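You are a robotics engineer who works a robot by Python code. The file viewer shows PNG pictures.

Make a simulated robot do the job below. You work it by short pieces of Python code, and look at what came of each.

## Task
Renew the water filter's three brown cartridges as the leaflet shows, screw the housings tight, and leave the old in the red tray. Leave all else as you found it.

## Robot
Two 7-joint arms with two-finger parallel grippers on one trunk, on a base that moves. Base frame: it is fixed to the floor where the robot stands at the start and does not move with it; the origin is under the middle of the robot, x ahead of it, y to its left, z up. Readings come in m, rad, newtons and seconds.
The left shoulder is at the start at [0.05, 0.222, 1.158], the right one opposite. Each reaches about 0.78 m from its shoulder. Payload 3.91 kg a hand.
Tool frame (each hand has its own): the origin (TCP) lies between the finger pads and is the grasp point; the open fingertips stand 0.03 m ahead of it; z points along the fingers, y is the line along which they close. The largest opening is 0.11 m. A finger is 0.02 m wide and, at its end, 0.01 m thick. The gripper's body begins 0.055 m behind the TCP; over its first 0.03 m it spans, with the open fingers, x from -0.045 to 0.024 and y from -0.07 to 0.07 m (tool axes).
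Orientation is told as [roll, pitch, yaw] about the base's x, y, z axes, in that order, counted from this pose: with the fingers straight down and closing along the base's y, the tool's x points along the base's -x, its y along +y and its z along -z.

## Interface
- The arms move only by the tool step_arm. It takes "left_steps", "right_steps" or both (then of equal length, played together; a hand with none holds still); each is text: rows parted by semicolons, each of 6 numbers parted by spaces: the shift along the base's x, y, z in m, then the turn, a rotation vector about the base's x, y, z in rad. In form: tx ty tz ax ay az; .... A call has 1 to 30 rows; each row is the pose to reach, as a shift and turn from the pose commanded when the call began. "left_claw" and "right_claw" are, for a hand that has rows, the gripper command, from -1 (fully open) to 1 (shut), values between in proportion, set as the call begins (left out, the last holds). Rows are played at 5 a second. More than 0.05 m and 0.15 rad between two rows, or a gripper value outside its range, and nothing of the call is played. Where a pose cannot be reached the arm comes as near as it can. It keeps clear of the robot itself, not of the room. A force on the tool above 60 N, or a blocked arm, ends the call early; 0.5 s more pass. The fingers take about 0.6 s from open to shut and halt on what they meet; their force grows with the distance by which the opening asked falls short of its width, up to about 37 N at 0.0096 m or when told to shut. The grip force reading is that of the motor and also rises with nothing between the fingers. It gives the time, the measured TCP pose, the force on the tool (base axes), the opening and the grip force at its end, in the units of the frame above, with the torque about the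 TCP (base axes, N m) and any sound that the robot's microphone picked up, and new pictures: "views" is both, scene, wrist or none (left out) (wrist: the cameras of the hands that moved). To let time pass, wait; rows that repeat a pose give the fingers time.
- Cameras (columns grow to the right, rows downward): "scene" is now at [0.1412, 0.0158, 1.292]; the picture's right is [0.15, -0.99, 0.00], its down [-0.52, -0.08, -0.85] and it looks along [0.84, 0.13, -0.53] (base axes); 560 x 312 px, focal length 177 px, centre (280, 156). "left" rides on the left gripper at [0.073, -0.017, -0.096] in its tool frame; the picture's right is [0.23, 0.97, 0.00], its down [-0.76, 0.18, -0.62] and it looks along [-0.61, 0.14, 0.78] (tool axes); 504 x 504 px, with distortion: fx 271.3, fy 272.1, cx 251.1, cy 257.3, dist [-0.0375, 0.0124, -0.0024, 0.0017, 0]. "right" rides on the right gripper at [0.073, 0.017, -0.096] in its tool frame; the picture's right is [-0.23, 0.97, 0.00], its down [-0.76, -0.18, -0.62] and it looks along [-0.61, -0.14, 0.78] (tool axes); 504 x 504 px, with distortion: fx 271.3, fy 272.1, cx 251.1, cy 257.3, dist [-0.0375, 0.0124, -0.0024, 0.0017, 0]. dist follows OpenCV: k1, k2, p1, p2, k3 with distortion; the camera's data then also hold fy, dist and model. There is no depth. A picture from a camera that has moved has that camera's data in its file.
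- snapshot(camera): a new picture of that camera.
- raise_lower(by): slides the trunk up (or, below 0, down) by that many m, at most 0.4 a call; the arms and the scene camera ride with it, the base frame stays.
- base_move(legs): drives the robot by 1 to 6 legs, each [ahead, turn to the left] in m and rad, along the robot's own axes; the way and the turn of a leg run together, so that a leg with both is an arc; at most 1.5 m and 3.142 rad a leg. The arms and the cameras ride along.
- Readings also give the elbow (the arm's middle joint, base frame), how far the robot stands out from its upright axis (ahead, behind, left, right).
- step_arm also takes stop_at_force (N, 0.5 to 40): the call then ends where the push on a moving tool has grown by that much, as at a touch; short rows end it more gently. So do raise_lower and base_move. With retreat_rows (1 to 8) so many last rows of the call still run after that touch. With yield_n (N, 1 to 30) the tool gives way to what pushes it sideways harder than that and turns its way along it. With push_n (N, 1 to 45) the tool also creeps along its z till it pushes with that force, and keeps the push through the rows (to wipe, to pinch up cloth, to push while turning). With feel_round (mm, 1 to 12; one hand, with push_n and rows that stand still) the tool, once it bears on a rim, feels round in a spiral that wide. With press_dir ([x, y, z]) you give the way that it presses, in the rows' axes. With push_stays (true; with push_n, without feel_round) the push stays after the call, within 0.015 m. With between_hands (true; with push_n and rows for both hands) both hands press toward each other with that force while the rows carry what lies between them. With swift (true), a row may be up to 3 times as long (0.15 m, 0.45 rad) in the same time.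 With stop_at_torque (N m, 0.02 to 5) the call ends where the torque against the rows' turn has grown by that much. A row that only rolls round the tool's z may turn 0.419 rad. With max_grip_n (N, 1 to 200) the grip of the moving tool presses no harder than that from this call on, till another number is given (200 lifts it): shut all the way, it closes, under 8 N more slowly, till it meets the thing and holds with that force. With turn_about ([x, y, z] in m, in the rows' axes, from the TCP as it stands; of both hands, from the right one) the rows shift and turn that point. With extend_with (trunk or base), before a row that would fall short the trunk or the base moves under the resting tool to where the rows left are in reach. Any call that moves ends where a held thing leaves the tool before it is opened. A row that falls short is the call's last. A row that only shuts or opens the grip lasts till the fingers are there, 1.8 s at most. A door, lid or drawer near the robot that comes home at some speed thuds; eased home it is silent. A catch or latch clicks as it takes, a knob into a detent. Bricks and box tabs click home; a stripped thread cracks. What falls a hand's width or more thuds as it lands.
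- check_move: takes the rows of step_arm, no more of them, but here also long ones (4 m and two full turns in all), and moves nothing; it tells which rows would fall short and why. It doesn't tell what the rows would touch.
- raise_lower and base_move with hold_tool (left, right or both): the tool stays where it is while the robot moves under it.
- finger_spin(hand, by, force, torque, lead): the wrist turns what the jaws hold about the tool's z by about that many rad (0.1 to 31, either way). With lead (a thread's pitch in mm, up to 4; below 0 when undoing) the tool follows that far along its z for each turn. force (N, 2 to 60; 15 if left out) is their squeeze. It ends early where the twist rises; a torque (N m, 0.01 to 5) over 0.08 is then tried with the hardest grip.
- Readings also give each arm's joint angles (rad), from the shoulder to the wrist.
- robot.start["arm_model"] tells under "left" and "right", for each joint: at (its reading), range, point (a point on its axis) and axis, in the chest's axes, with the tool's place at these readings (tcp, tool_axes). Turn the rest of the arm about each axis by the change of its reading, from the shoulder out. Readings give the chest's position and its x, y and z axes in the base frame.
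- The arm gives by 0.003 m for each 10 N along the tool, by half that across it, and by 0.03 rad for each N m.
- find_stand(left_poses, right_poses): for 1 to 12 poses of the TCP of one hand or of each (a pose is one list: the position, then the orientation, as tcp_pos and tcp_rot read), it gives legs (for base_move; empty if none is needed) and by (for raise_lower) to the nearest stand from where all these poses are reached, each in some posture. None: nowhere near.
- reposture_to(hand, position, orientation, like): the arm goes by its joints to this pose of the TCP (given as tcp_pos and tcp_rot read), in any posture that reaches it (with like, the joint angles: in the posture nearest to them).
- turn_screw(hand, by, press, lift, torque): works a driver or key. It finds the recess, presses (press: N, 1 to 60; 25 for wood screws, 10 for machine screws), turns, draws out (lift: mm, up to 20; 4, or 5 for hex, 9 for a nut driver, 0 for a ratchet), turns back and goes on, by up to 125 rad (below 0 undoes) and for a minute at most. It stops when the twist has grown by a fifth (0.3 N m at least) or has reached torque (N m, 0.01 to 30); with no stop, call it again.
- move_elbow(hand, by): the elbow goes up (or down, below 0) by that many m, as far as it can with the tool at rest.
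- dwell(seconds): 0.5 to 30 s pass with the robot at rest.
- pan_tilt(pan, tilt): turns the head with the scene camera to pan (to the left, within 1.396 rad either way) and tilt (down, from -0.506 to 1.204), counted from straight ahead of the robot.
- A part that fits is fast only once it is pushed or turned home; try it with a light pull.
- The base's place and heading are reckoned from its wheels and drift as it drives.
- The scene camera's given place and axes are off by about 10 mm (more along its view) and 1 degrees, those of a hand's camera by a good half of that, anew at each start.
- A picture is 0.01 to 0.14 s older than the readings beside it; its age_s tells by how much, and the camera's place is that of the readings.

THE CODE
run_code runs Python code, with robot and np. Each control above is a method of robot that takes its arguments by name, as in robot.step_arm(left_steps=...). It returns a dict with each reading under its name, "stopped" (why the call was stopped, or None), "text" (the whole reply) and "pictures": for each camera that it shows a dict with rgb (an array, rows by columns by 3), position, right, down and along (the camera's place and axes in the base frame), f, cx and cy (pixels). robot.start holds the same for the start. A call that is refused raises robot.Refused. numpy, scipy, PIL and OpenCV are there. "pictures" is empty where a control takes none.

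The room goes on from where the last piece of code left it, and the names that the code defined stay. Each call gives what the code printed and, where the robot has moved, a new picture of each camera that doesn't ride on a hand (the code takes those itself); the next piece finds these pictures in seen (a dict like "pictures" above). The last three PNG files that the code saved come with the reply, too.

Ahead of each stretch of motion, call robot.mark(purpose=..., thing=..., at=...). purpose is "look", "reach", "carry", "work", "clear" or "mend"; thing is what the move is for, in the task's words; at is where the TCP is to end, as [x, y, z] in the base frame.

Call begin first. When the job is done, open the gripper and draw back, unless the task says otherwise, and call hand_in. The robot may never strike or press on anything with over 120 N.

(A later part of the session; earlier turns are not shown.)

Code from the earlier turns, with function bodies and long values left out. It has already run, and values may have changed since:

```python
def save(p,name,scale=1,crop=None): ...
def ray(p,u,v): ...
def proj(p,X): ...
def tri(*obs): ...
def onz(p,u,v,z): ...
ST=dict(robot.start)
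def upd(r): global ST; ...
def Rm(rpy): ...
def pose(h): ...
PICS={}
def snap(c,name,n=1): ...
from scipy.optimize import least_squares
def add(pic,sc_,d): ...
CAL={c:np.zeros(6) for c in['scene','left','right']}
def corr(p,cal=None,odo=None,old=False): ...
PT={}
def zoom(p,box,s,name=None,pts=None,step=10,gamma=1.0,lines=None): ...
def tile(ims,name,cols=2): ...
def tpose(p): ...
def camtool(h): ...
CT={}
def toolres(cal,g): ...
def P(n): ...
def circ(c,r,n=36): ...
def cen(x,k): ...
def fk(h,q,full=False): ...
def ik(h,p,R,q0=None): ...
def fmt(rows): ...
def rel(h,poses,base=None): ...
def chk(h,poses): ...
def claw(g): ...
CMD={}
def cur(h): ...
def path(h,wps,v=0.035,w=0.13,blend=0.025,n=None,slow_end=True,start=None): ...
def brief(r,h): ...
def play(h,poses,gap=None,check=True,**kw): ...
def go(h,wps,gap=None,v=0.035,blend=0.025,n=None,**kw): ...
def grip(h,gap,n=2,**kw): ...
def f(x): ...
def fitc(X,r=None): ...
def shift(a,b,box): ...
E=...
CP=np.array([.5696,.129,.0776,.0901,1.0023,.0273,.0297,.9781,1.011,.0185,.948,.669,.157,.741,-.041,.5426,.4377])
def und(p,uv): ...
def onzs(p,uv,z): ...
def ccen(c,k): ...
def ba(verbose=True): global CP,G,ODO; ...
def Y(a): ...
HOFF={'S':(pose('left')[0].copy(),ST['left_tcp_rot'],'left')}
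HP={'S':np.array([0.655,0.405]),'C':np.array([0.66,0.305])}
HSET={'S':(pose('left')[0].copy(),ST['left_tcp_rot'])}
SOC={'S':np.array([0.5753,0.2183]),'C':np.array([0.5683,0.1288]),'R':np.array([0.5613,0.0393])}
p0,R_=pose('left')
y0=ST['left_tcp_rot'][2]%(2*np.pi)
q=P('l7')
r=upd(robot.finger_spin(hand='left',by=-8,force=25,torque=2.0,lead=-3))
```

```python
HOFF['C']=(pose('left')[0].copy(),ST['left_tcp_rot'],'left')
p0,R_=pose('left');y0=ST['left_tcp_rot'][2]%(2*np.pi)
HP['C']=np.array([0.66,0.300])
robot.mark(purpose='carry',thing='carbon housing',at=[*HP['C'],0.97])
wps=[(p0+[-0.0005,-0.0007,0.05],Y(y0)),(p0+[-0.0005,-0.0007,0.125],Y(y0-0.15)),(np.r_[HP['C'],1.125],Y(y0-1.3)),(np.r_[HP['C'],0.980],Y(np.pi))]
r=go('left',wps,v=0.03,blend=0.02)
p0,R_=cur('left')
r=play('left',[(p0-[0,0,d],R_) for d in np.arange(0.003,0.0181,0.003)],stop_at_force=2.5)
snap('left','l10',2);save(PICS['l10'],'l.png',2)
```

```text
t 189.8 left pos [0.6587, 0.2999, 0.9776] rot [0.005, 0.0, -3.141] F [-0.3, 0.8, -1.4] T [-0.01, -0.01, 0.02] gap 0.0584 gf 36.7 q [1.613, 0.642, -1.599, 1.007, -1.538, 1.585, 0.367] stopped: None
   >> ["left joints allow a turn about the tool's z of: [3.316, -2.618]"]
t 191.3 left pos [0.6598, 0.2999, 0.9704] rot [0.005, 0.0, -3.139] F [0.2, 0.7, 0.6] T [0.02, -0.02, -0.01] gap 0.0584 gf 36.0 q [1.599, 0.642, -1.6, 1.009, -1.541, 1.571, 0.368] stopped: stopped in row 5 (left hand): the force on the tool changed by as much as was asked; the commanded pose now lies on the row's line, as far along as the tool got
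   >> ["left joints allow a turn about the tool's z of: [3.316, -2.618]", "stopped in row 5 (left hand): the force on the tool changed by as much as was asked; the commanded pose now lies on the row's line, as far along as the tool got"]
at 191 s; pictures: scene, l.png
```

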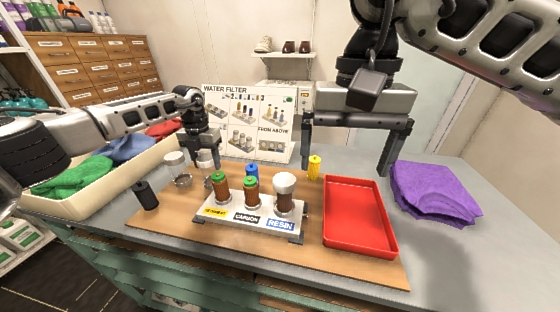

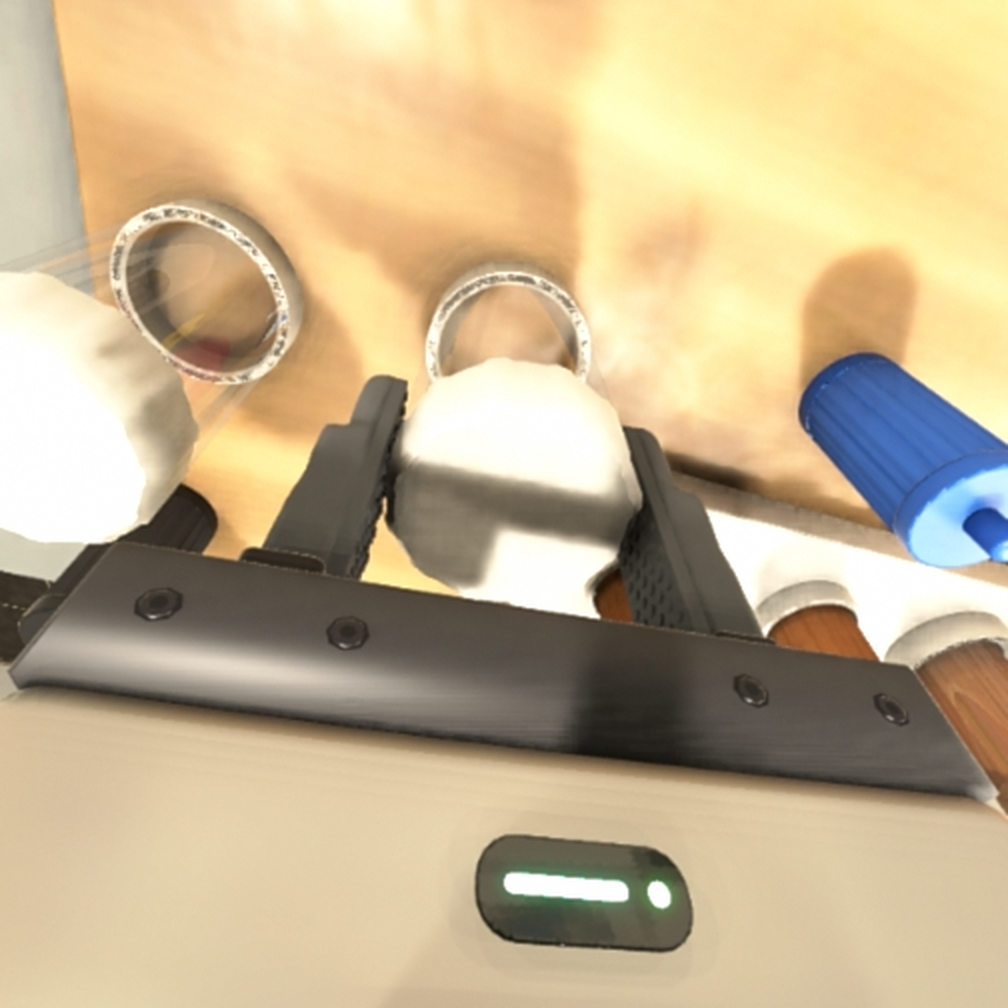

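```python
HSET['C']=(pose('left')[0].copy(),ST['left_tcp_rot'])
p0,R_=pose('left')
robot.mark(purpose='clear',thing='carbon housing',at=[0.64,0.29,1.07])
r=play('left',[(p0,R_)],gap=0.076,check=False)
r=go('left',[(p0+[0,0,0.06],R_),([0.64,0.29,1.07],Y(np.pi-0.2))])
robot.mark(purpose='reach',thing='resin housing',at=[*SOC['R'],0.997])
r=go('right',[(np.r_[SOC['R'],1.075],Y(-1.7)),(np.r_[SOC['R'],0.997],Y(-1.7))],gap=0.076,v=0.033,blend=0.025)
snap('right','r2',3);q=P('r2')
zoom(PICS['r2'],(0,0,504,330),3,'a.png',pts=np.r_[proj(q,circ([*SOC['R'],1.004],.0276)),proj(q,circ([*SOC['R'],.8955],.0294)),proj(q,np.array(list(PT.values())))],gamma=1.3)
snap('left','l11',3);save(PICS['l11'],'l.png',2)
```

```text
t 192.1 left pos [0.6592, 0.2998, 0.9699] rot [0.005, 0.0, -3.139] F [-0.2, -0.4, 0.1] T [-0.02, -0.01, -0.01] gap 0.0764 gf 0.0 q [1.599, 0.644, -1.6, 1.014, -1.543, 1.569, 0.372] stopped: None
   >> ["left joints allow a turn about the tool's z of: [3.316, -2.618]"]
t 193.7 left pos [0.6371, 0.2895, 1.073] rot [-0.003, -0.002, 2.94] F [0.0, 0.6, -0.2] T [-0.01, 0.03, -0.03] gap 0.0764 gf 0.2 q [1.77, 0.665, -1.548, 1.098, -1.499, 1.773, 0.237] stopped: None
   >> ["left joints allow a turn about the tool's z of: [3.142, -2.793]"]
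t 197.6 right pos [0.5596, 0.0408, 0.9972] rot [-0.002, -0.008, -1.693] F [0.7, 0.1, 0.6] T [0.01, 0.01, 0.01] gap 0.0762 gf 0.1 q [1.758, 0.037, -1.744, 1.22, -1.337, 1.489, -0.29] stopped: None
   >> ["right joints allow a turn about the tool's z of: [3.665, -2.618]"]
at 198 s; pictures: scene, a.png, l.png
```

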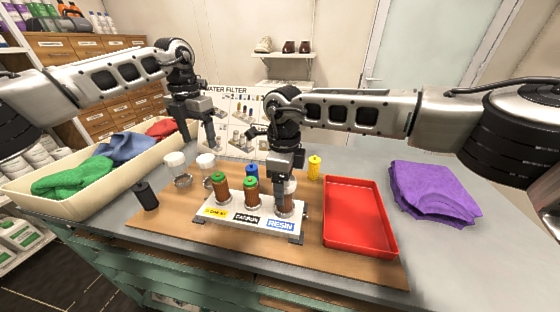

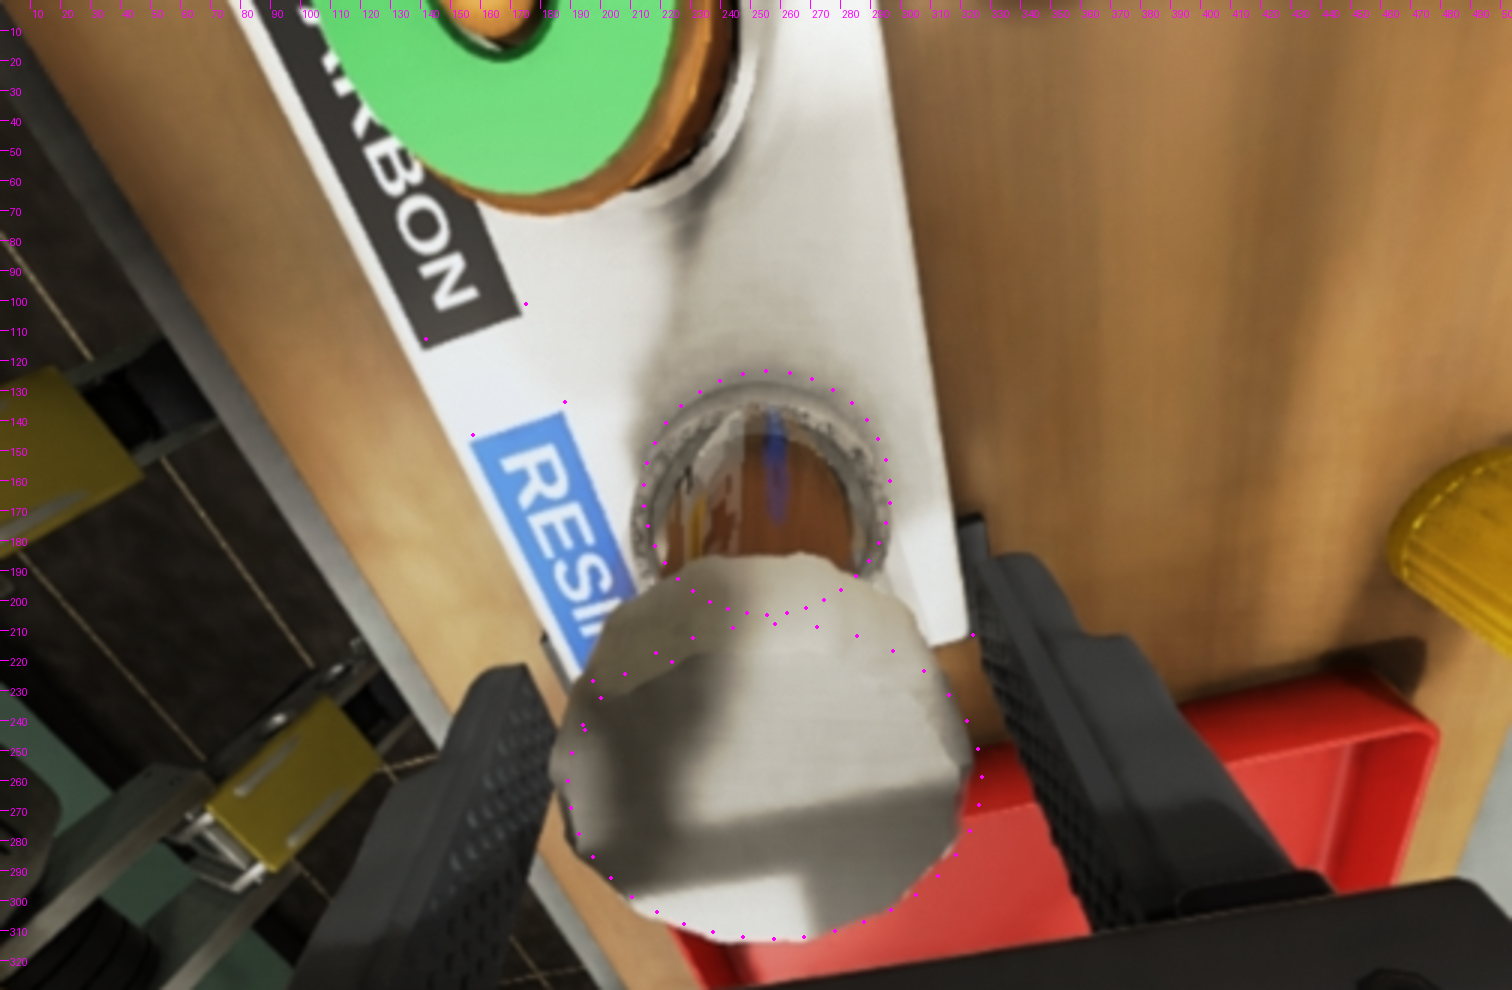

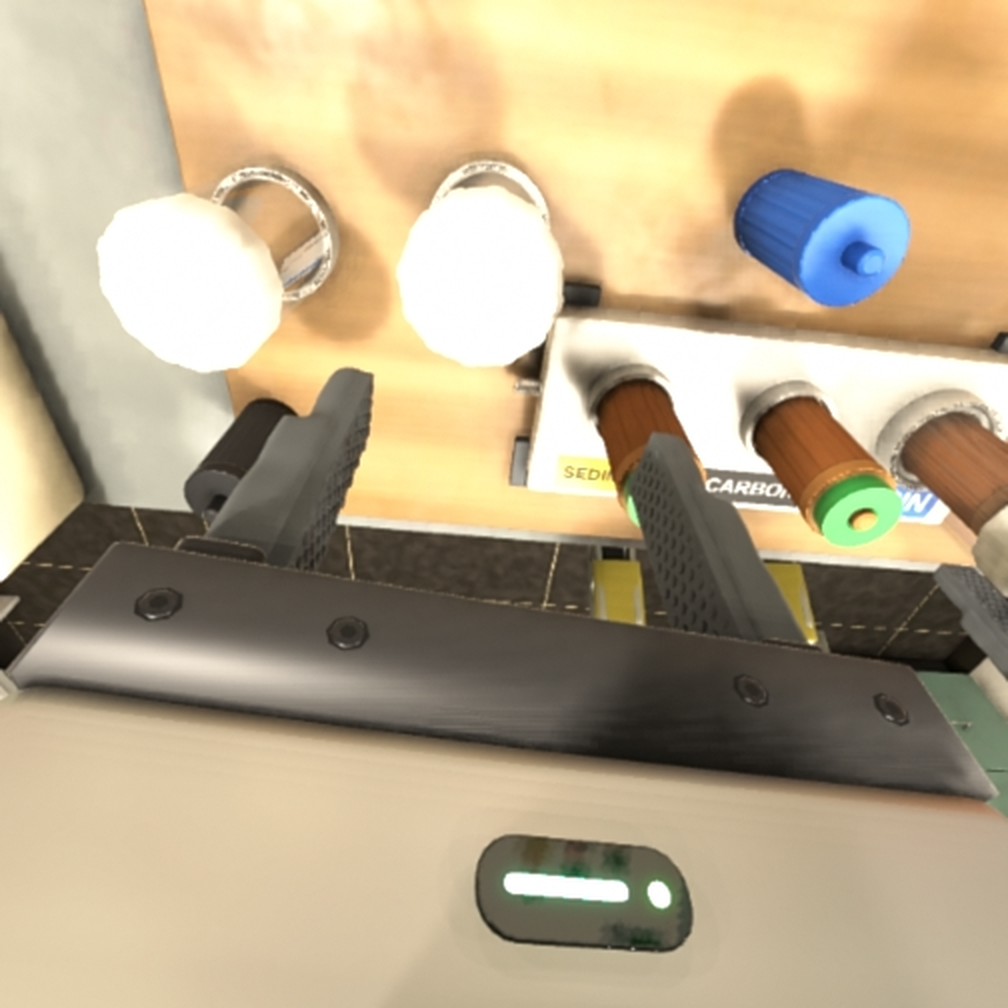

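```python
robot.mark(purpose='work',thing='resin housing',at=[*SOC['R'],1.012])
r=upd(robot.finger_spin(hand='right',by=-24,force=25,torque=2.0,lead=-3));CMD.pop('right',None)
brief(r,'right')
if not r['stopped']:
    r=upd(robot.finger_spin(hand='right',by=-8,force=25,torque=2.0,lead=-3));brief(r,'right')
snap('right','r3',2);save(PICS['r3'],'r.png',2)
```

```text
t 270.9 right pos [0.56, 0.0408, 1.0053] rot [0.0, -0.003, 0.562] F [0.0, -0.2, -0.3] T [0.02, 0.0, 0.03] gap 0.0734 gf 0.0 q [1.635, 0.054, -1.529, 1.225, -1.527, 1.634, -2.531] stopped: None
   >> ['fingers rolled: -17.977', 'strokes: 7']
t 286.4 right pos [0.5581, 0.0388, 1.011] rot [0.001, 0.001, 0.566] F [0.4, 0.7, -1.2] T [0.0, -0.02, -0.05] gap 0.0584 gf 22.7 q [1.639, 0.056, -1.515, 1.23, -1.525, 1.649, -2.529] stopped: it has come off its thread and is still held
   >> ['fingers rolled: -3.142', 'strokes: 2', 'stopped: it has come off its thread and is still held']
at 286 s; pictures: scene, r.png
```

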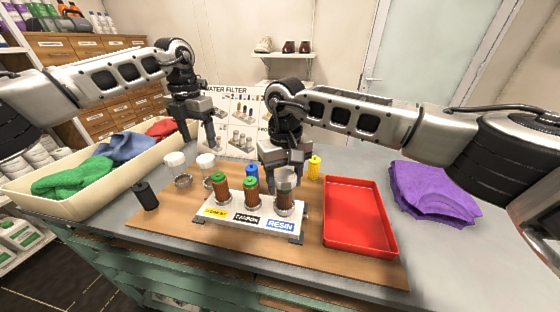

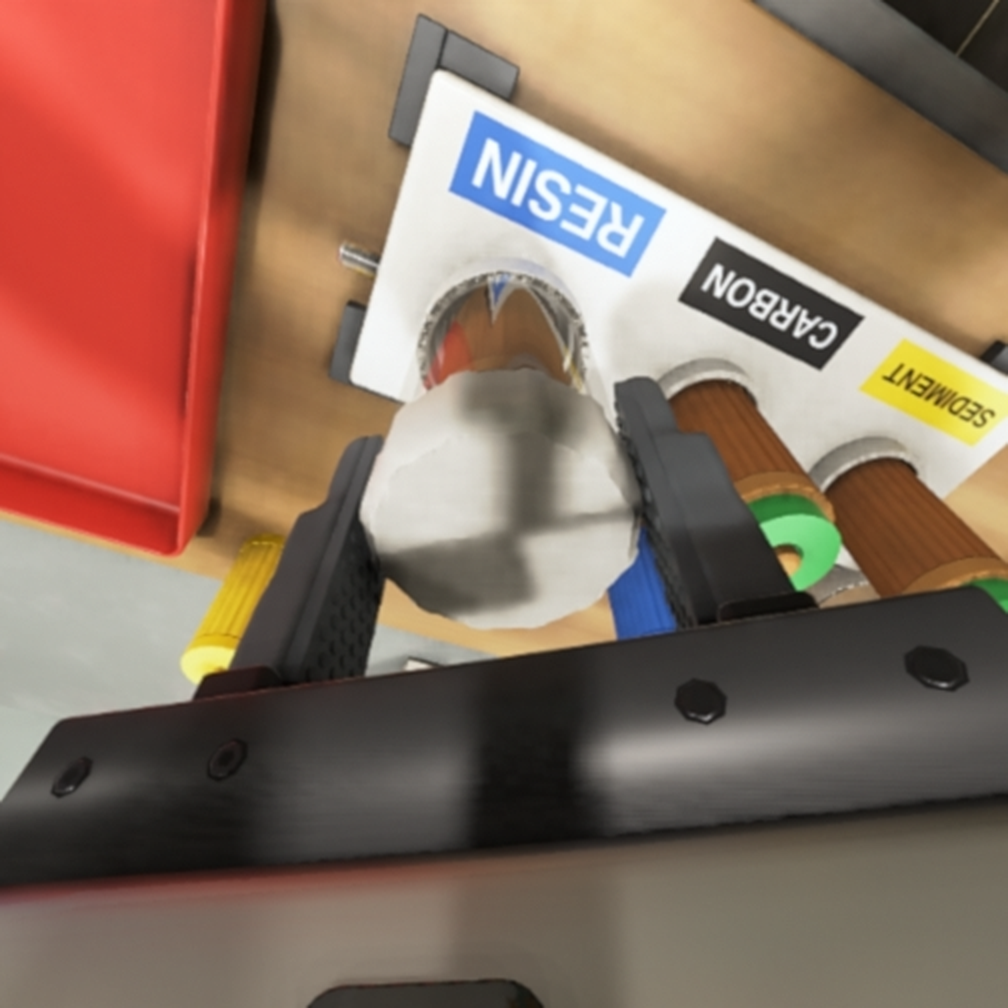

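```python
HOFF['R']=(pose('right')[0].copy(),ST['right_tcp_rot'],'right')
p0,R_=pose('right');y0=ST['right_tcp_rot'][2]
robot.mark(purpose='carry',thing='resin housing',at=[0.45,-0.38,1.10])
wps=[(p0+[0.001,0.0005,0.05],Y(y0)),(p0+[0.001,0.0005,0.125],Y(y0-0.05)),([0.45,-0.38,1.12],Y(0.0))]
r=go('right',wps,v=0.033,blend=0.02)
snap('scene','s7',3);zoom(PICS['s7'],(130,130,420,290),5,'s.png',step=10)
snap('left','l12',3)
for n,(a,b,c) in dict(NL=((512,262),(541,392),(968,705)),NR=((250,303),(312,425),(1196,762)),FL=((551,560),(569,626),(972,526)),FR=((371,583),(405,641),(1124,540))).items():
    print(n,tri((P('r1'),a[0]/2,a[1]/2),(P('r0'),b[0]/2,b[1]/2),(P('s1'),c[0]/3,c[1]/3)))
tile([zoom(PICS['l12'],(360,170,504,290),6,gamma=1.4),zoom(PICS['r3'],(320,165,464,310),6,gamma=1.2)],'a.png')
```

```text
t 290.7 right pos [0.4509, -0.3818, 1.1205] rot [0.004, -0.004, 0.002] F [1.0, 0.3, -0.9] T [0.0, -0.03, 0.0] gap 0.0586 gf 36.3 q [1.962, 1.325, -1.499, 1.84, -1.346, 1.972, -2.578] stopped: None
   >> ["right joints allow a turn about the tool's z of: [5.585, -0.349]"]
NL (array([ 0.4839, -0.0587,  0.9168]), [0.0011, 0.003, 0.0031])
NR (array([ 0.4724, -0.2137,  0.9057]), [0.0007, 0.001, 0.0006])
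FL (array([ 0.7175, -0.0784,  0.9037]), [0.0022, 0.0021, 0.0031])
FR (array([ 0.6922, -0.2251,  0.9186]), [0.0006, 0.0025, 0.0022])
at 291 s; pictures: scene, s.png, a.png
```

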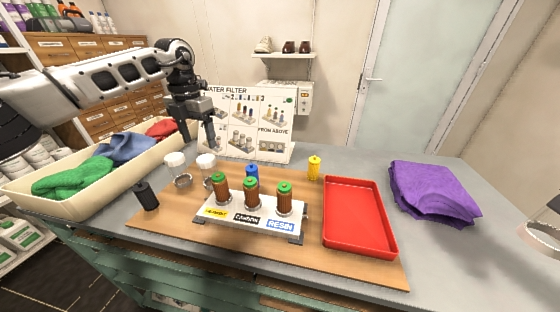

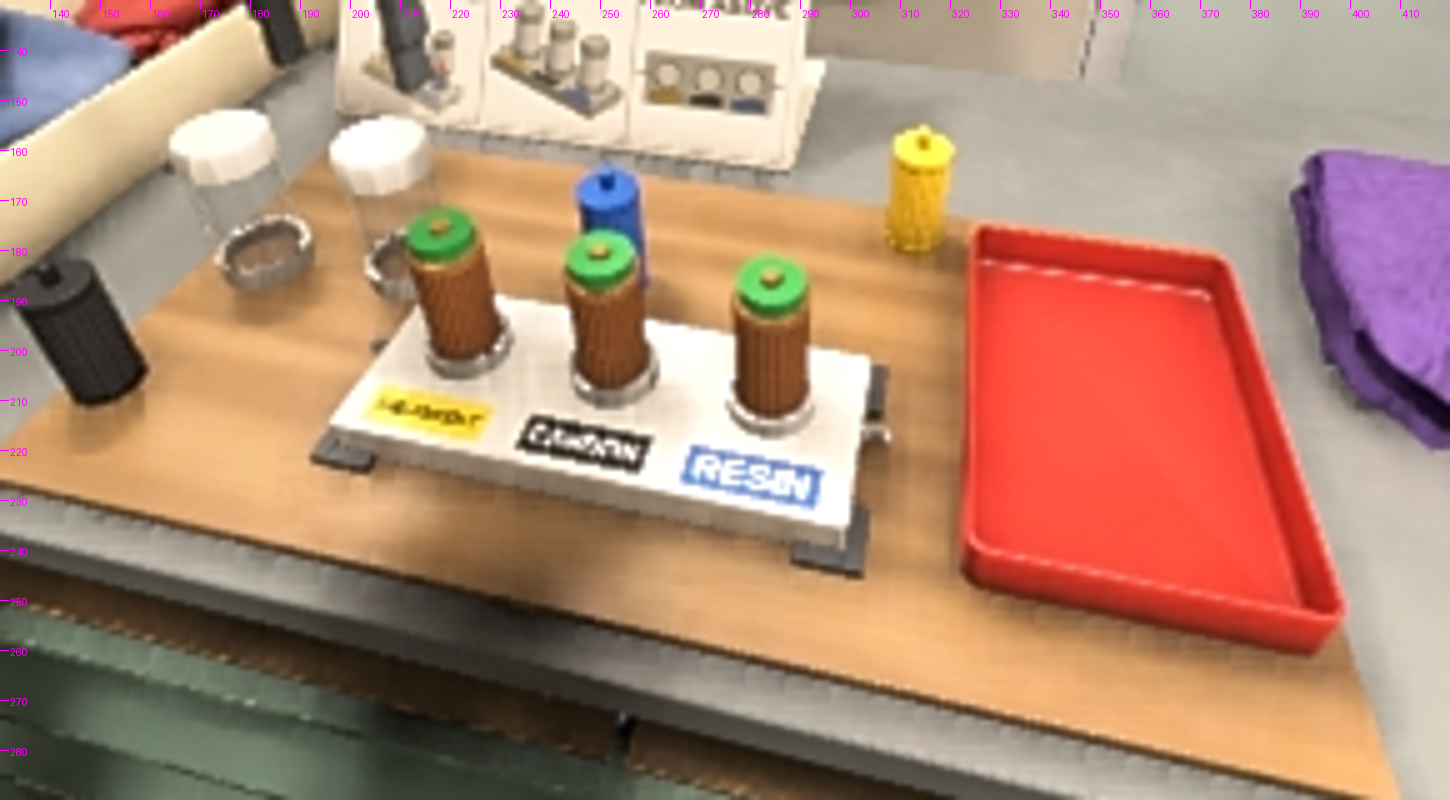

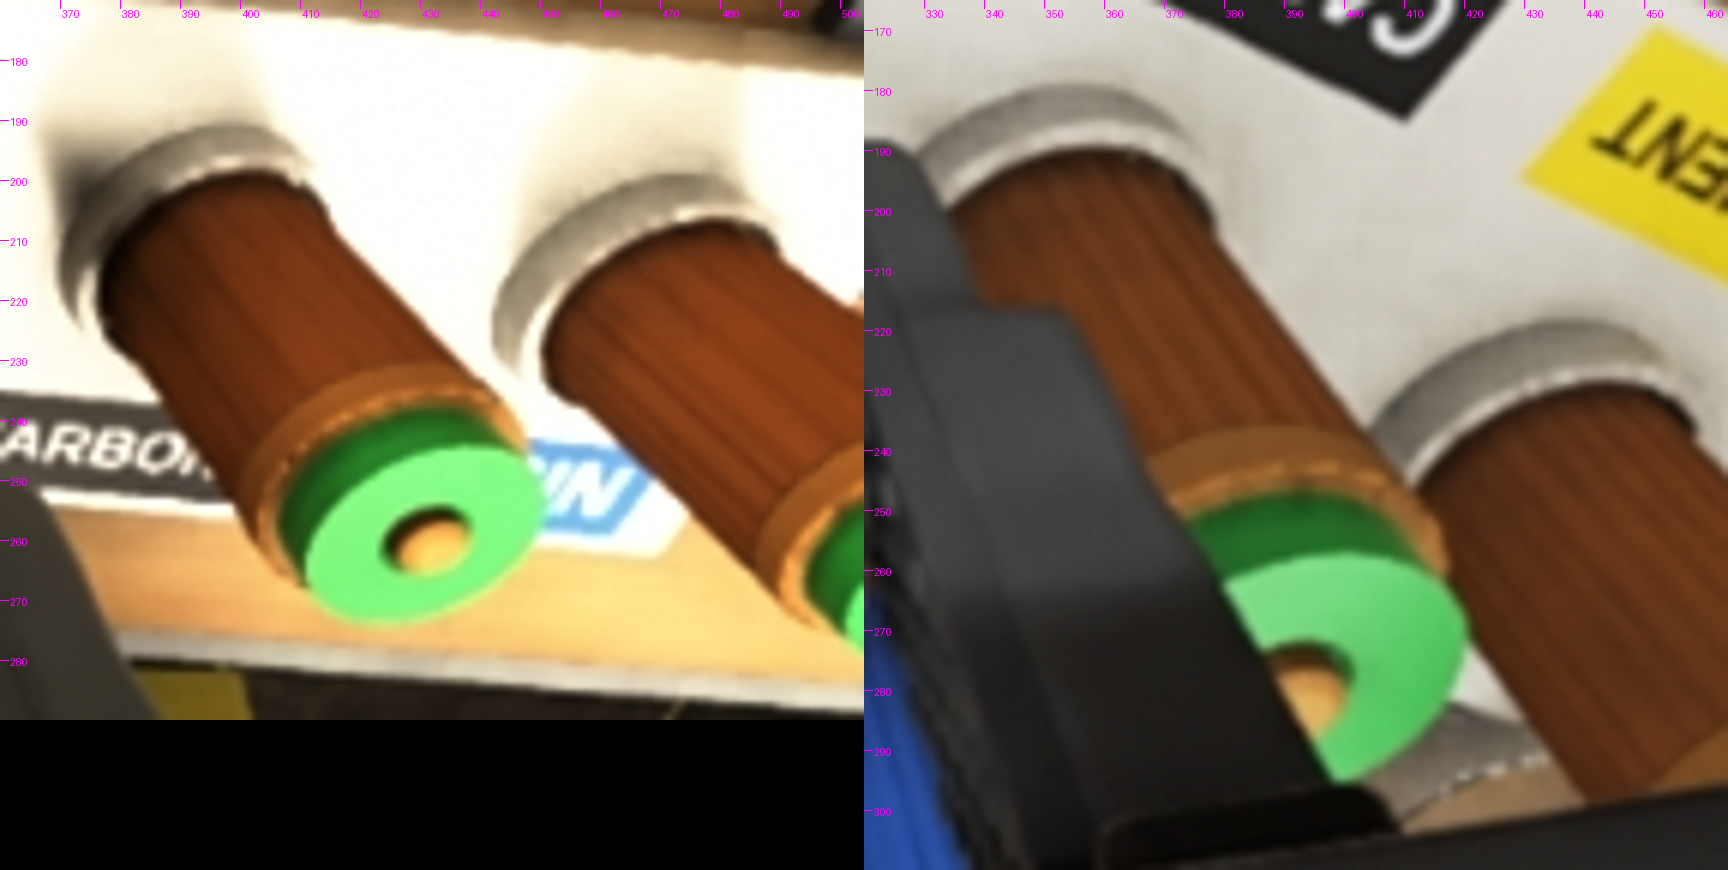

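```python
add('l7',3,dict(CFR=(955,543),CNR=(995,607),RFL=(1027,497),RNL=(1064,567)))
add('l8',2,dict(CNL=(388,171),CFL=(454,202),CFR=(398,376),CNR=(342,356),SFR=(474,135)))
add('r2',3,dict(CFR=(522,314),CNR=(423,350),RFL=(562,411),RNL=(469,441)))
add('r3',2,dict(RNR=(476,110),RNL=(666,209),RFL=(631,277),RFR=(449,189),CNR=(716,237),CNL=(864,317),CFL=(820,371),CFR=(678,299),SNR=(905,339),SFR=(860,389),SFL=(971,446)))
E+=[('l7','B','ctop',np.array([(110,235),(120,180),(150,150),(190,141),(250,158),(300,200),(340,255),(361,320),(350,385),(320,412),(280,420),(220,400),(160,345),(125,290)])/3),
('l7','B','base',np.array([(400,139),(440,160),(470,200),(489,255),(480,300)])/3),
('l7','C','sock',np.array([(670,440),(700,410),(735,392),(768,386),(810,396),(850,425)])/3),
('r2','R','sock',np.array([(660,430),(700,395),(760,380),(810,388),(850,415)])/3),
('r2','Y','base',np.array([(1388,535),(1400,500),(1430,472),(1470,454),(1505,448)])/3)]
ba()
def fitcyl(obs,x0,fixr=None):
    def f(x): return np.concatenate([np.linalg.norm(onzs(P(n),uv,x[2])[:,:2]-x[:2],axis=1)-(x[3] if fixr is None else fixr) for n,uv in obs])
    s=least_squares(f,x0);return s.x.round(4),np.sqrt((s.fun**2).mean()).round(5)
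gt_l12=[(411,265),(414,256),(422,249),(432,245),(441,244.2),(448,247),(451,254),(448,262),(440,269),(430,273),(421,273.5),(414,271)]
gt_r3=[(380.5,262),(390,258),(401,256.8),(412,260),(419,266),(420.5,274),(416,285),(408,292),(401,295)]
gt_r2=np.array([(325,0),(345,60),(385,130),(440,175),(520,195),(590,178),(640,120),(668,50),(674,0)])/3
print('ring top',fitcyl([('l12',gt_l12),('r3',gt_r3),('r2',gt_r2)],[.568,.129,.985,.017]))
Cc=ccen(CP,'C')
def fitzr(obs,c,x0):
    def f(x): return np.concatenate([np.linalg.norm(onzs(P(n),uv,x[0])[:,:2]-c,axis=1)-x[1] for n,uv in obs])
    s=least_squares(f,x0);return s.x.round(4),np.sqrt((s.fun**2).mean()).round(5)
print('ring top',fitzr([('l12',gt_l12),('r3',gt_r3)],Cc,[.985,.017]))
print('ring bottom',fitzr([('l12',[(406.3,258),(409,249),(417,241.5),(427,238),(436,237.8),(442,241)]),('r3',[(374,251.5),(383,247.5),(394,246),(404,248.5),(412,255)])],Cc,[.975,.017]))
print('socket base',fitzr([('l12',[(369.5,216),(372,206),(380,197),(390,192),(399,190.5),(407,193)]),('r3',[(329,189),(340,182),(354,178.7),(366,181),(373,186)])],Cc,[.895,.025]))
print('socket top',fitzr([('l12',[(373,221),(376,210),(384,201),(394,196.5),(403,196),(410,199)]),('r3',[(333,195),(344,187.5),(357,184.5),(369,186.5)])],Cc,[.905,.025]))
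for z in (.984,.986,.988): print(z,'S ring',fitc(onzs(P('l8'),[(315,0),(310,20),(310,45),(318,66),(333,79),(350,82.5),(370,77),(390,61),(404,38),(411,12)],z)),'hole',fitc(onzs(P('l8'),[(340,28),(343,13),(351,2),(375,2),(379,17),(375,32),(366,44),(355,48),(344,42)],z)),'stub',fitc(onzs(P('l8'),[(346.7,26),(350,14),(358,5.5),(366,3.6),(373,7),(377,18),(373,31),(366,40),(358,42.7),(350,38)],z)))
for n,uv in (('l7',(193/3,307/3)),('l11',(870/2,262/2)),('l2',(180.6,226.2))): pass
print('stub tip',tri((P('l7'),193/3,307/3),(P('l11'),870/2,262/2),(P('l2'),180.6,226.2),(P('l8'),851/2,431/2)))
```

```text
scene [ 0.0179 -0.0013  0.0159 -0.0218  0.0041  0.0159] [0.0021 0.0027 0.0016 0.0055 0.0036 0.0028]
left [-0.0007  0.003  -0.0053  0.0054 -0.01    0.0057] [0.0003 0.0007 0.0008 0.0018 0.0015 0.0014]
right [ 0.0009 -0.0017  0.0051 -0.0014 -0.0073  0.007 ] [0.0003 0.0007 0.0008 0.0023 0.0017 0.0013]
odo [0.001  0.0005 0.0006] G [ 0.0094  0.03    0.0231 -0.0628  0.0452  0.0247]
tool res [ 0.2  0.9  1.8  0.7 -0.3  0.4  0.4  1.5  0.   0.2 -0.1 -0.4 -0.3 -0.1 -0.  -0.3 -0.3 -0.2  0.3  0.2 -1.3 -0.4  0.7  0.1 -0.2  0.   0.  -0.3  0.2  0.   0.
  0.6 -0.1  0. ]
CP [ 0.5673  0.1287  0.0791  0.0897  1.0044  0.0276  0.0294  0.9804  1.0119  0.0197  0.9484  0.6675  0.1563  0.7386 -0.041   0.5422  0.4362] [0.0004 0.0003 0.0024 0.0003 0.0011 0.0002 0.0001 0.0013 0.0013 0.0001 0.0012 0.0005 0.0004 0.0009 0.0007 0.0008 0.0009]
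{'S': array([0.5744, 0.2181]), 'C': array([0.5673, 0.1287]), 'R': array([0.5602, 0.0393]), 'B': array([0.6675, 0.1563]), 'Y': array([ 0.7386, -0.041 ]), 'K': array([0.5422, 0.4362])} zpl 0.8959871313941874 zb 0.8685797604973399
l0 rms 0.42 [ 0.1 -0.4  0.   0.3 -0.1  0.4] []
l1 rms 0.37 [-0.2 -0.4  0.1  0.3 -0.4  0.1] []
l2 rms 0.27 [-0.7 -1.3 -0.2  0.2  0.4 -0.7] []
l3 rms 0.32 [ 0.3  0.3 -1.8 -0.1  0.   0.2] []
l4 rms 0.23 [ 0.1 -0.5 -1.8  0.2 -0.1  0.3] []
l7 rms 0.24 [-0.3 -0.4 -0.2  0.2 -0.1 -0.3] []
l8 rms 0.23 [-0.7 -0.4 -0.6  0.3 -0.3 -0.1] []
r0 rms 0.39 [ 0.4  0.7 -0.1 -0.7  0.1 -0.1] []
r1 rms 0.32 [-0.2 -1.3  1.1  0.4 -0.7  0.3] []
r2 rms 0.24 [ 0.3 -0.9 -0.3  0.3  0.1  0.1] []
r3 rms 0.3 [ 0.1  0.2 -0.2 -0.1  0.5 -0.1] []
s0 rms 0.61 [ 0.2 -0.1 -0.1 -0.   0.1 -0.2] [('BFL', [-1.9, -0.2])]
s1 rms 0.38 [-0.2  0.1  0.2 -0.1 -0.1  0.2] [('Ktop', [0.2, 1.4])]
ring top (array([0.5668, 0.1291, 0.9854, 0.017 ]), np.float64(0.00073))
ring top (array([0.9855, 0.017 ]), np.float64(0.00091))
ring bottom (array([0.9746, 0.0165]), np.float64(0.00095))
socket base (array([0.8948, 0.0242]), np.float64(0.00085))
socket top (array([0.9029, 0.0224]), np.float64(0.0013))
0.984 S ring (array([0.5751, 0.218 , 0.0172]), 6e-05) hole (array([0.575 , 0.2182, 0.0067]), 0.00011) stub (array([0.5758, 0.2185, 0.0051]), 9e-05)
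0.986 S ring (array([0.5745, 0.2177, 0.0169]), 6e-05) hole (array([0.5744, 0.218 , 0.0066]), 0.00011) stub (array([0.5752, 0.2182, 0.005 ]), 9e-05)
0.988 S ring (array([0.574 , 0.2175, 0.0166]), 6e-05) hole (array([0.5739, 0.2177, 0.0064]), 0.00011) stub (array([0.5747, 0.2179, 0.0049]), 9e-05)
stub tip (array([0.6672, 0.1567, 0.9618]), [0.0006, 0.001, 0.0003, 0.0005])
at 291 s; pictures: none, as the robot has not moved
```

```python
SOC={k:ccen(CP,k).copy() for k in 'SCR'}
YW=2.73
robot.mark(purpose='reach',thing='old sediment cartridge',at=[*SOC['S'],0.965])
r=go('left',[(np.r_[SOC['S'],1.06],Y(YW)),(np.r_[SOC['S'],0.965],Y(YW))],gap=0.06,v=0.03,blend=0.025)
snap('left','l13',3);q=P('l13')
zoom(PICS['l13'],(130,100,380,330),4,'a.png',pts=np.r_[proj(q,circ([*SOC['S'],.9855],.017)),proj(q,circ([*SOC['S'],.9755],.02)),proj(q,circ([*SOC['S'],.8955],.0238))],gamma=1.3)
```

```text
t 292.9 left pos [0.5712, 0.2148, 0.9679] rot [-0.001, 0.001, 2.731] F [-1.0, 0.7, 0.0] T [0.04, -0.02, 0.0] gap 0.0601 gf 0.1 q [1.574, 0.764, -1.574, 1.592, -1.569, 1.569, 0.417] stopped: None
   >> ["left joints allow a turn about the tool's z of: [3.316, -2.443]"]
at 293 s; pictures: scene, a.png
```

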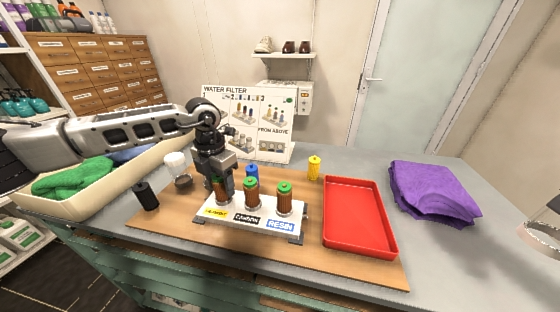

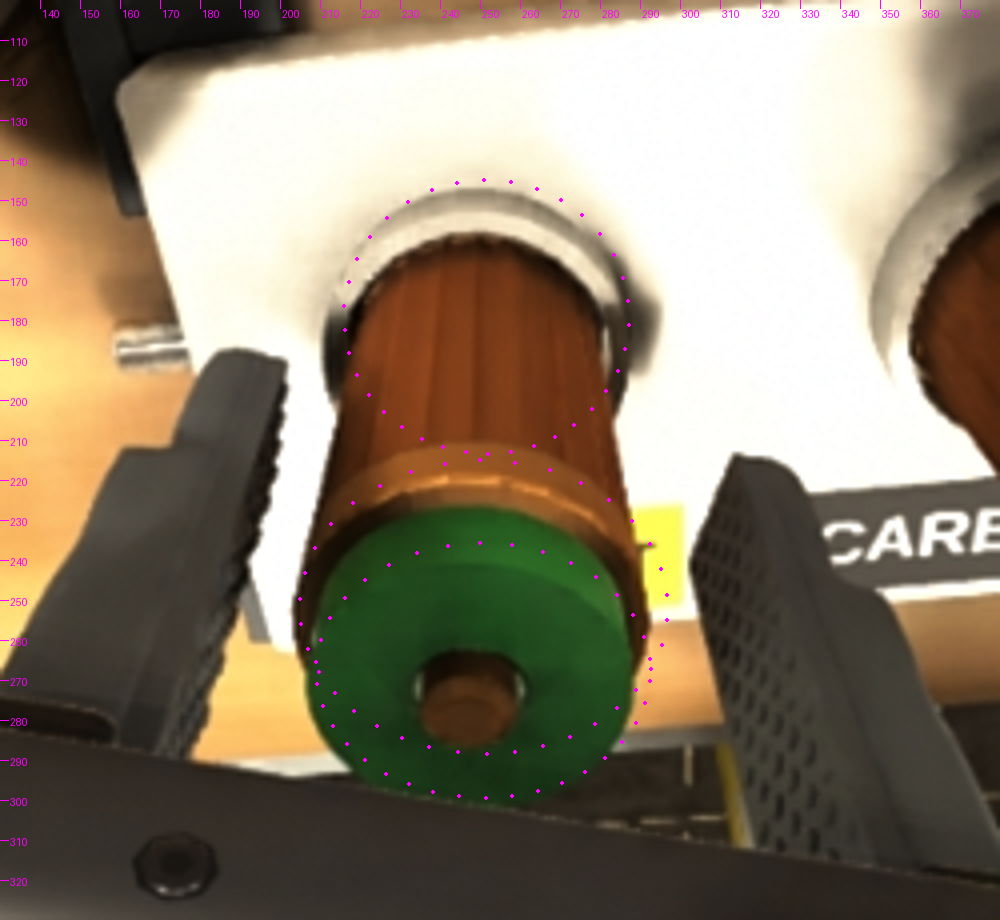

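```python
from scipy.ndimage import map_coordinates, gaussian_filter1d
def edges(q,c,r,win=4,n=72,arc=None,feat=None,thr=6,mask=None):
    a=np.linspace(0,2*np.pi,n,endpoint=False)
    X=np.array(c)+r*np.stack([np.cos(a),np.sin(a),0*a],1);X2=np.array(c)+(r+1e-4)*np.stack([np.cos(a),np.sin(a),0*a],1)
    X3=np.array(c)+r*np.stack([np.cos(a+1e-2),np.sin(a+1e-2),0*a],1)
    uv=proj(q,X);t=proj(q,X3)-uv;t/=np.linalg.norm(t,axis=1)[:,None];nr=np.stack([t[:,1],-t[:,0]],1)
    nr*=np.sign(((proj(q,X2)-uv)*nr).sum(1))[:,None]
    im=q['rgb'].astype(float);s=np.arange(-win-1.5,win+1.51,0.25);out=[]
    if feat is not None: im=feat(im)[...,None]
    for p,m,tt in zip(uv,nr,t):
        if not(5<p[0]<499 and 5<p[1]<499): continue
        if mask is not None and not mask(p): continue
        if arc is not None:
            ang=np.degrees(np.arctan2(m[0],-m[1]))%360   # 0 = picture up, 90 = right
            if not any((ang-lo)%360<=(hi-lo)%360 for lo,hi in arc): continue
        pr=0
        for k in(-1,0,1):
            L_=p+s[:,None]*m+k*tt-0.5
            pr=pr+np.stack([map_coordinates(im[...,ch],[L_[:,1],L_[:,0]],order=1) for ch in range(im.shape[2])],1)/3
        g=np.linalg.norm(gaussian_filter1d(pr,2,axis=0,order=1),axis=1)*4
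        ok=np.abs(s)<=win;i=np.argmax(g*ok)
        if g[i]<thr or abs(s[i])>=win-0.1: continue
        w=np.clip(g[max(i-4,0):i+5]-0.6*g[i],0,None);out.append(p+m*(s[max(i-4,0):i+5]@w/w.sum()))
    return np.array(out)
def fitcirc(q,c,r,free='xyz',wins=(6,3,2),**kw):
    x=np.r_[c,r].astype(float);fi=['xyzr'.index(k) for k in free]
    for win in wins:
        uv=edges(q,x[:3],x[3],win,**kw)
        def f(v):
            y=x.copy();y[fi]=v;return (np.linalg.norm(onzs(q,uv,y[2])[:,:2]-y[:2],axis=1)-y[3])*1000
        s=least_squares(f,x[fi],loss='cauchy',f_scale=0.2,x_scale=0.001);x[fi]=s.x
    return x,uv,float(np.median(np.abs(s.fun)))
def TV(n):
    """picture n with the camera put on the read TCP pose through the tool calibration"""
    p=PICS[n];h=p['cam'];t,R=tpose(p);c=corr(CT[h],CAL[h]);q=dict(p)
    q.update(position=t+R@c['position'],right=R@c['right'],down=R@c['down'],along=R@c['along']);return q
green=lambda im:im[...,1]-im[...,0]
q=TV('l13');t,R=tpose(PICS['l13'])
x,uv,e=fitcirc(q,[*SOC['S'],.9855],.017,wins=(8,4,2),arc=[(200,160)],thr=2,mask=lambda p:p[1]>238 and p[1]<288+(p[0]-150)*.11)
print(x.round(4),e,len(uv),'rel',(x[:3]-t).round(4))
x2,uv2,e=fitcirc(q,[*x[:2],.8955],.0238,free='xy',arc=[(290,70)]);print(x2.round(4),e)
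x3,uv3,e=fitcirc(q,[*x[:2],.9755],.017,free='z',arc=[(290,70)],feat=green);print(x3.round(4),e)
zoom(PICS['l13'],(180,130,320,310),7,'a.png',pts=np.r_[uv,uv2,uv3],gamma=0.8)
```

```text
[0.5722 0.2181 0.9857 0.017 ] 0.05136897135805951 51 rel [0.001  0.0033 0.0178]
[0.5737 0.2183 0.8955 0.0238] 0.1245964178667458
[0.5722 0.2181 0.9757 0.017 ] 0.021990410640101293
at 293 s; pictures: a.png
```

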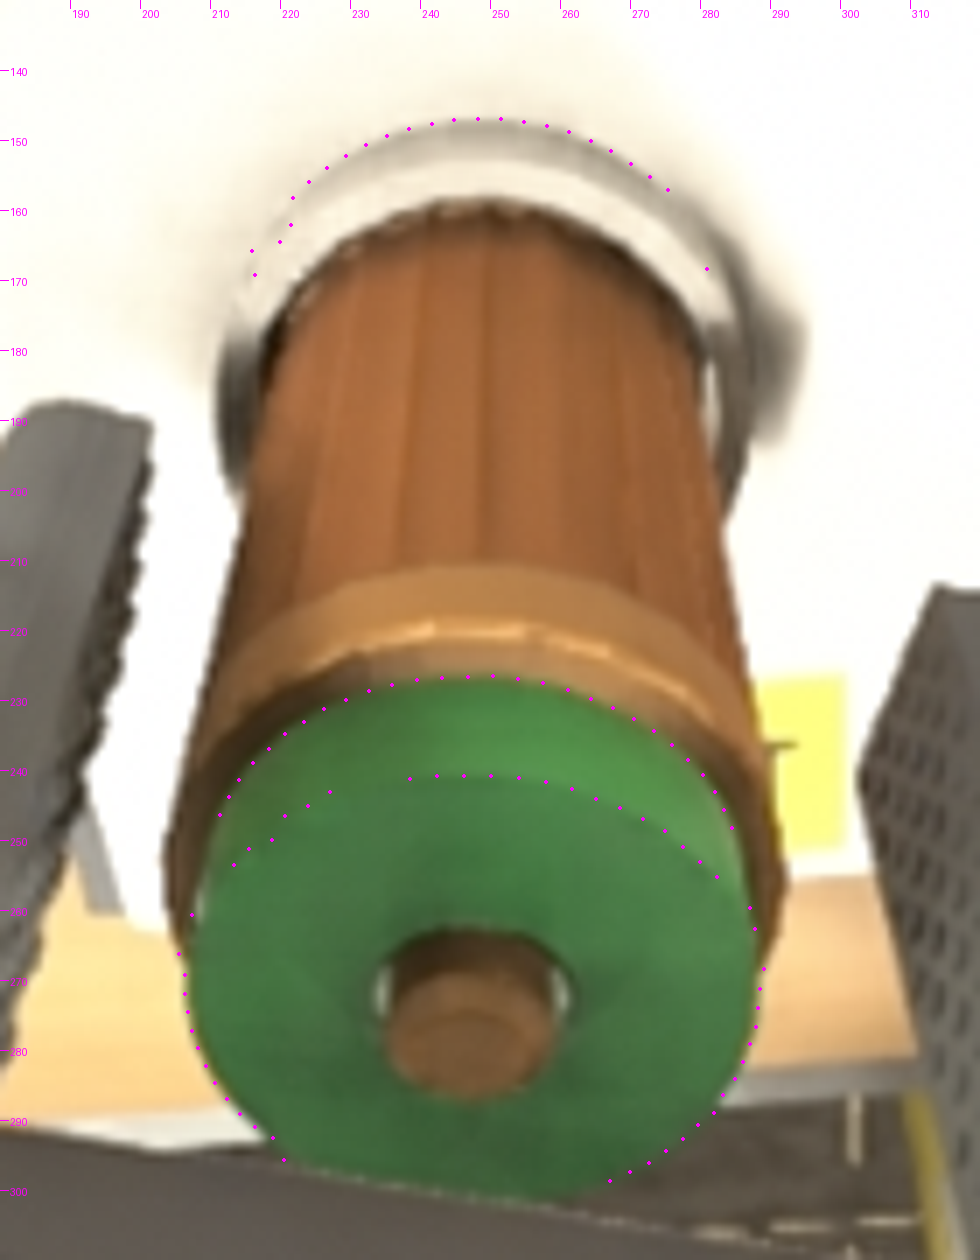

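```python
def cur(h): return pose(h)
p0,R_=pose('left');pg=np.array([0.5724,0.2181,0.966])
r=play('left',[(pg,R_)]*4,gap=0.0,max_grip_n=20,check=False)
snap('left','l14',3)
def ringfit(n,c,**kw):
    q=TV(n);t,R=tpose(PICS[n])
    x,uv,e=fitcirc(q,c,.017,wins=(7,4,2),thr=2,arc=[(60,300)],mask=lambda p:p[1]<286+(p[0]-150)*.11,**kw)
    return x,uv,e
q=TV('l14');t,R=tpose(PICS['l14'])
x,uv,e=fitcirc(q,[.5722,.2181,.9857],.017,wins=(4,3,2),arc=[(200,160)],thr=2,mask=lambda p:p[1]<288+(p[0]-150)*.11)
print(x.round(4),e,len(uv),'tool',(R.T@(x[:3]-t)).round(4))
OLD={'S':dict(tcp=t,ring=x[:3])}
robot.mark(purpose='work',thing='old sediment cartridge',at=(t+[0,0,0.016]).tolist())
p0,R_=pose('left')
r=play('left',[(p0+[0,0,d],R_) for d in (0.004,0.008,0.012,0.016)],stop_at_force=6)
snap('left','l15',2);save(PICS['l15'],'l.png',2)
```

```text
t 294.0 left pos [0.5721, 0.2189, 0.964] rot [-0.001, 0.001, 2.731] F [-1.1, -0.6, 0.0] T [0.04, 0.0, -0.01] gap 0.0395 gf 12.4 q [1.571, 0.77, -1.576, 1.585, -1.571, 1.566, 0.403] stopped: None
   >> ["left joints allow a turn about the tool's z of: [3.316, -2.618]"]
[0.5722 0.2179 0.9842 0.017 ] 0.10262365421847414 51 tool [ 0.0005  0.0008 -0.0202]
t 295.3 left pos [0.5732, 0.2196, 0.9802] rot [0.004, -0.002, 2.732] F [-1.5, -1.8, -0.4] T [-0.07, 0.04, 0.02] gap 0.0395 gf 18.0 q [1.595, 0.77, -1.56, 1.58, -1.55, 1.597, 0.398] stopped: None
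   >> ["left joints allow a turn about the tool's z of: [3.316, -2.618]"]
at 295 s; pictures: scene, l.png
```

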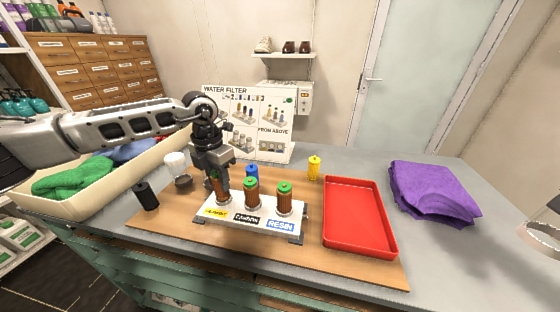

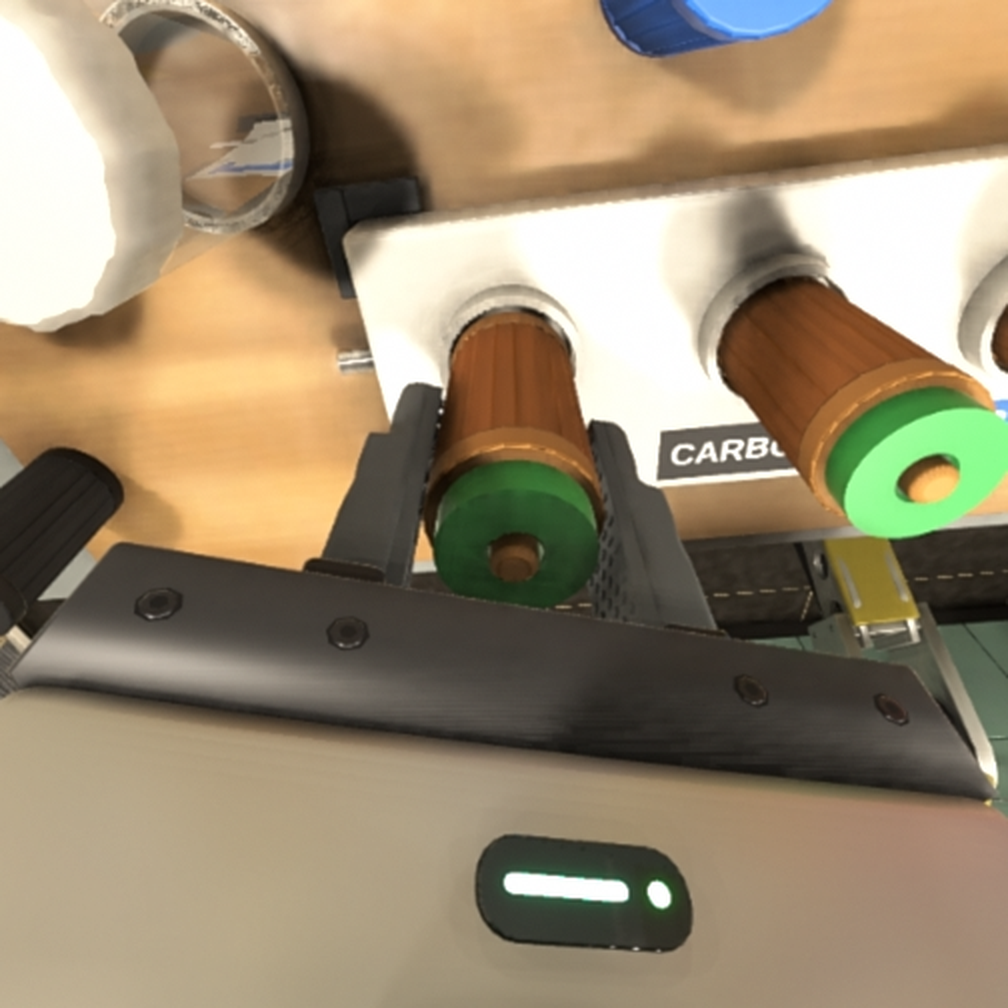

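```python
TP={'S':np.array([0.594,-0.110]),'C':np.array([0.520,-0.152]),'R':np.array([0.522,-0.097])}
for k in 'CR': print(k,chk('left',[(np.r_[TP[k],1.05],Y(1.5)),(np.r_[TP[k],0.94],Y(1.5))]))
robot.mark(purpose='carry',thing='old sediment cartridge',at=[*TP['S'],0.942])
p0,R_=pose('left')
r=go('left',[([p0[0],p0[1],1.095],Y(YW)),(np.r_[TP['S']+[-0.01,0.01],1.095],Y(YW)),(np.r_[TP['S'],1.0],Y(YW)),(np.r_[TP['S'],0.955],Y(YW))],v=0.035,blend=0.03)
snap('left','l16',3);save(PICS['l16'],'l.png',2)
snap('scene','s8',3);zoom(PICS['s8'],(190,130,420,290),6,'s.png',step=10)
```

```text
C every row is in reach
R every row is in reach
t 299.6 left pos [0.5947, -0.1086, 0.9559] rot [-0.006, 0.0, 2.726] F [-0.3, -0.3, -0.7] T [0.0, 0.0, 0.02] gap 0.0395 gf 18.0 q [1.571, -0.311, -1.628, 0.642, -1.529, 1.538, 0.536] stopped: None
   >> ["left joints allow a turn about the tool's z of: [3.491, -2.443]"]
at 300 s; pictures: scene, l.png, s.png
```

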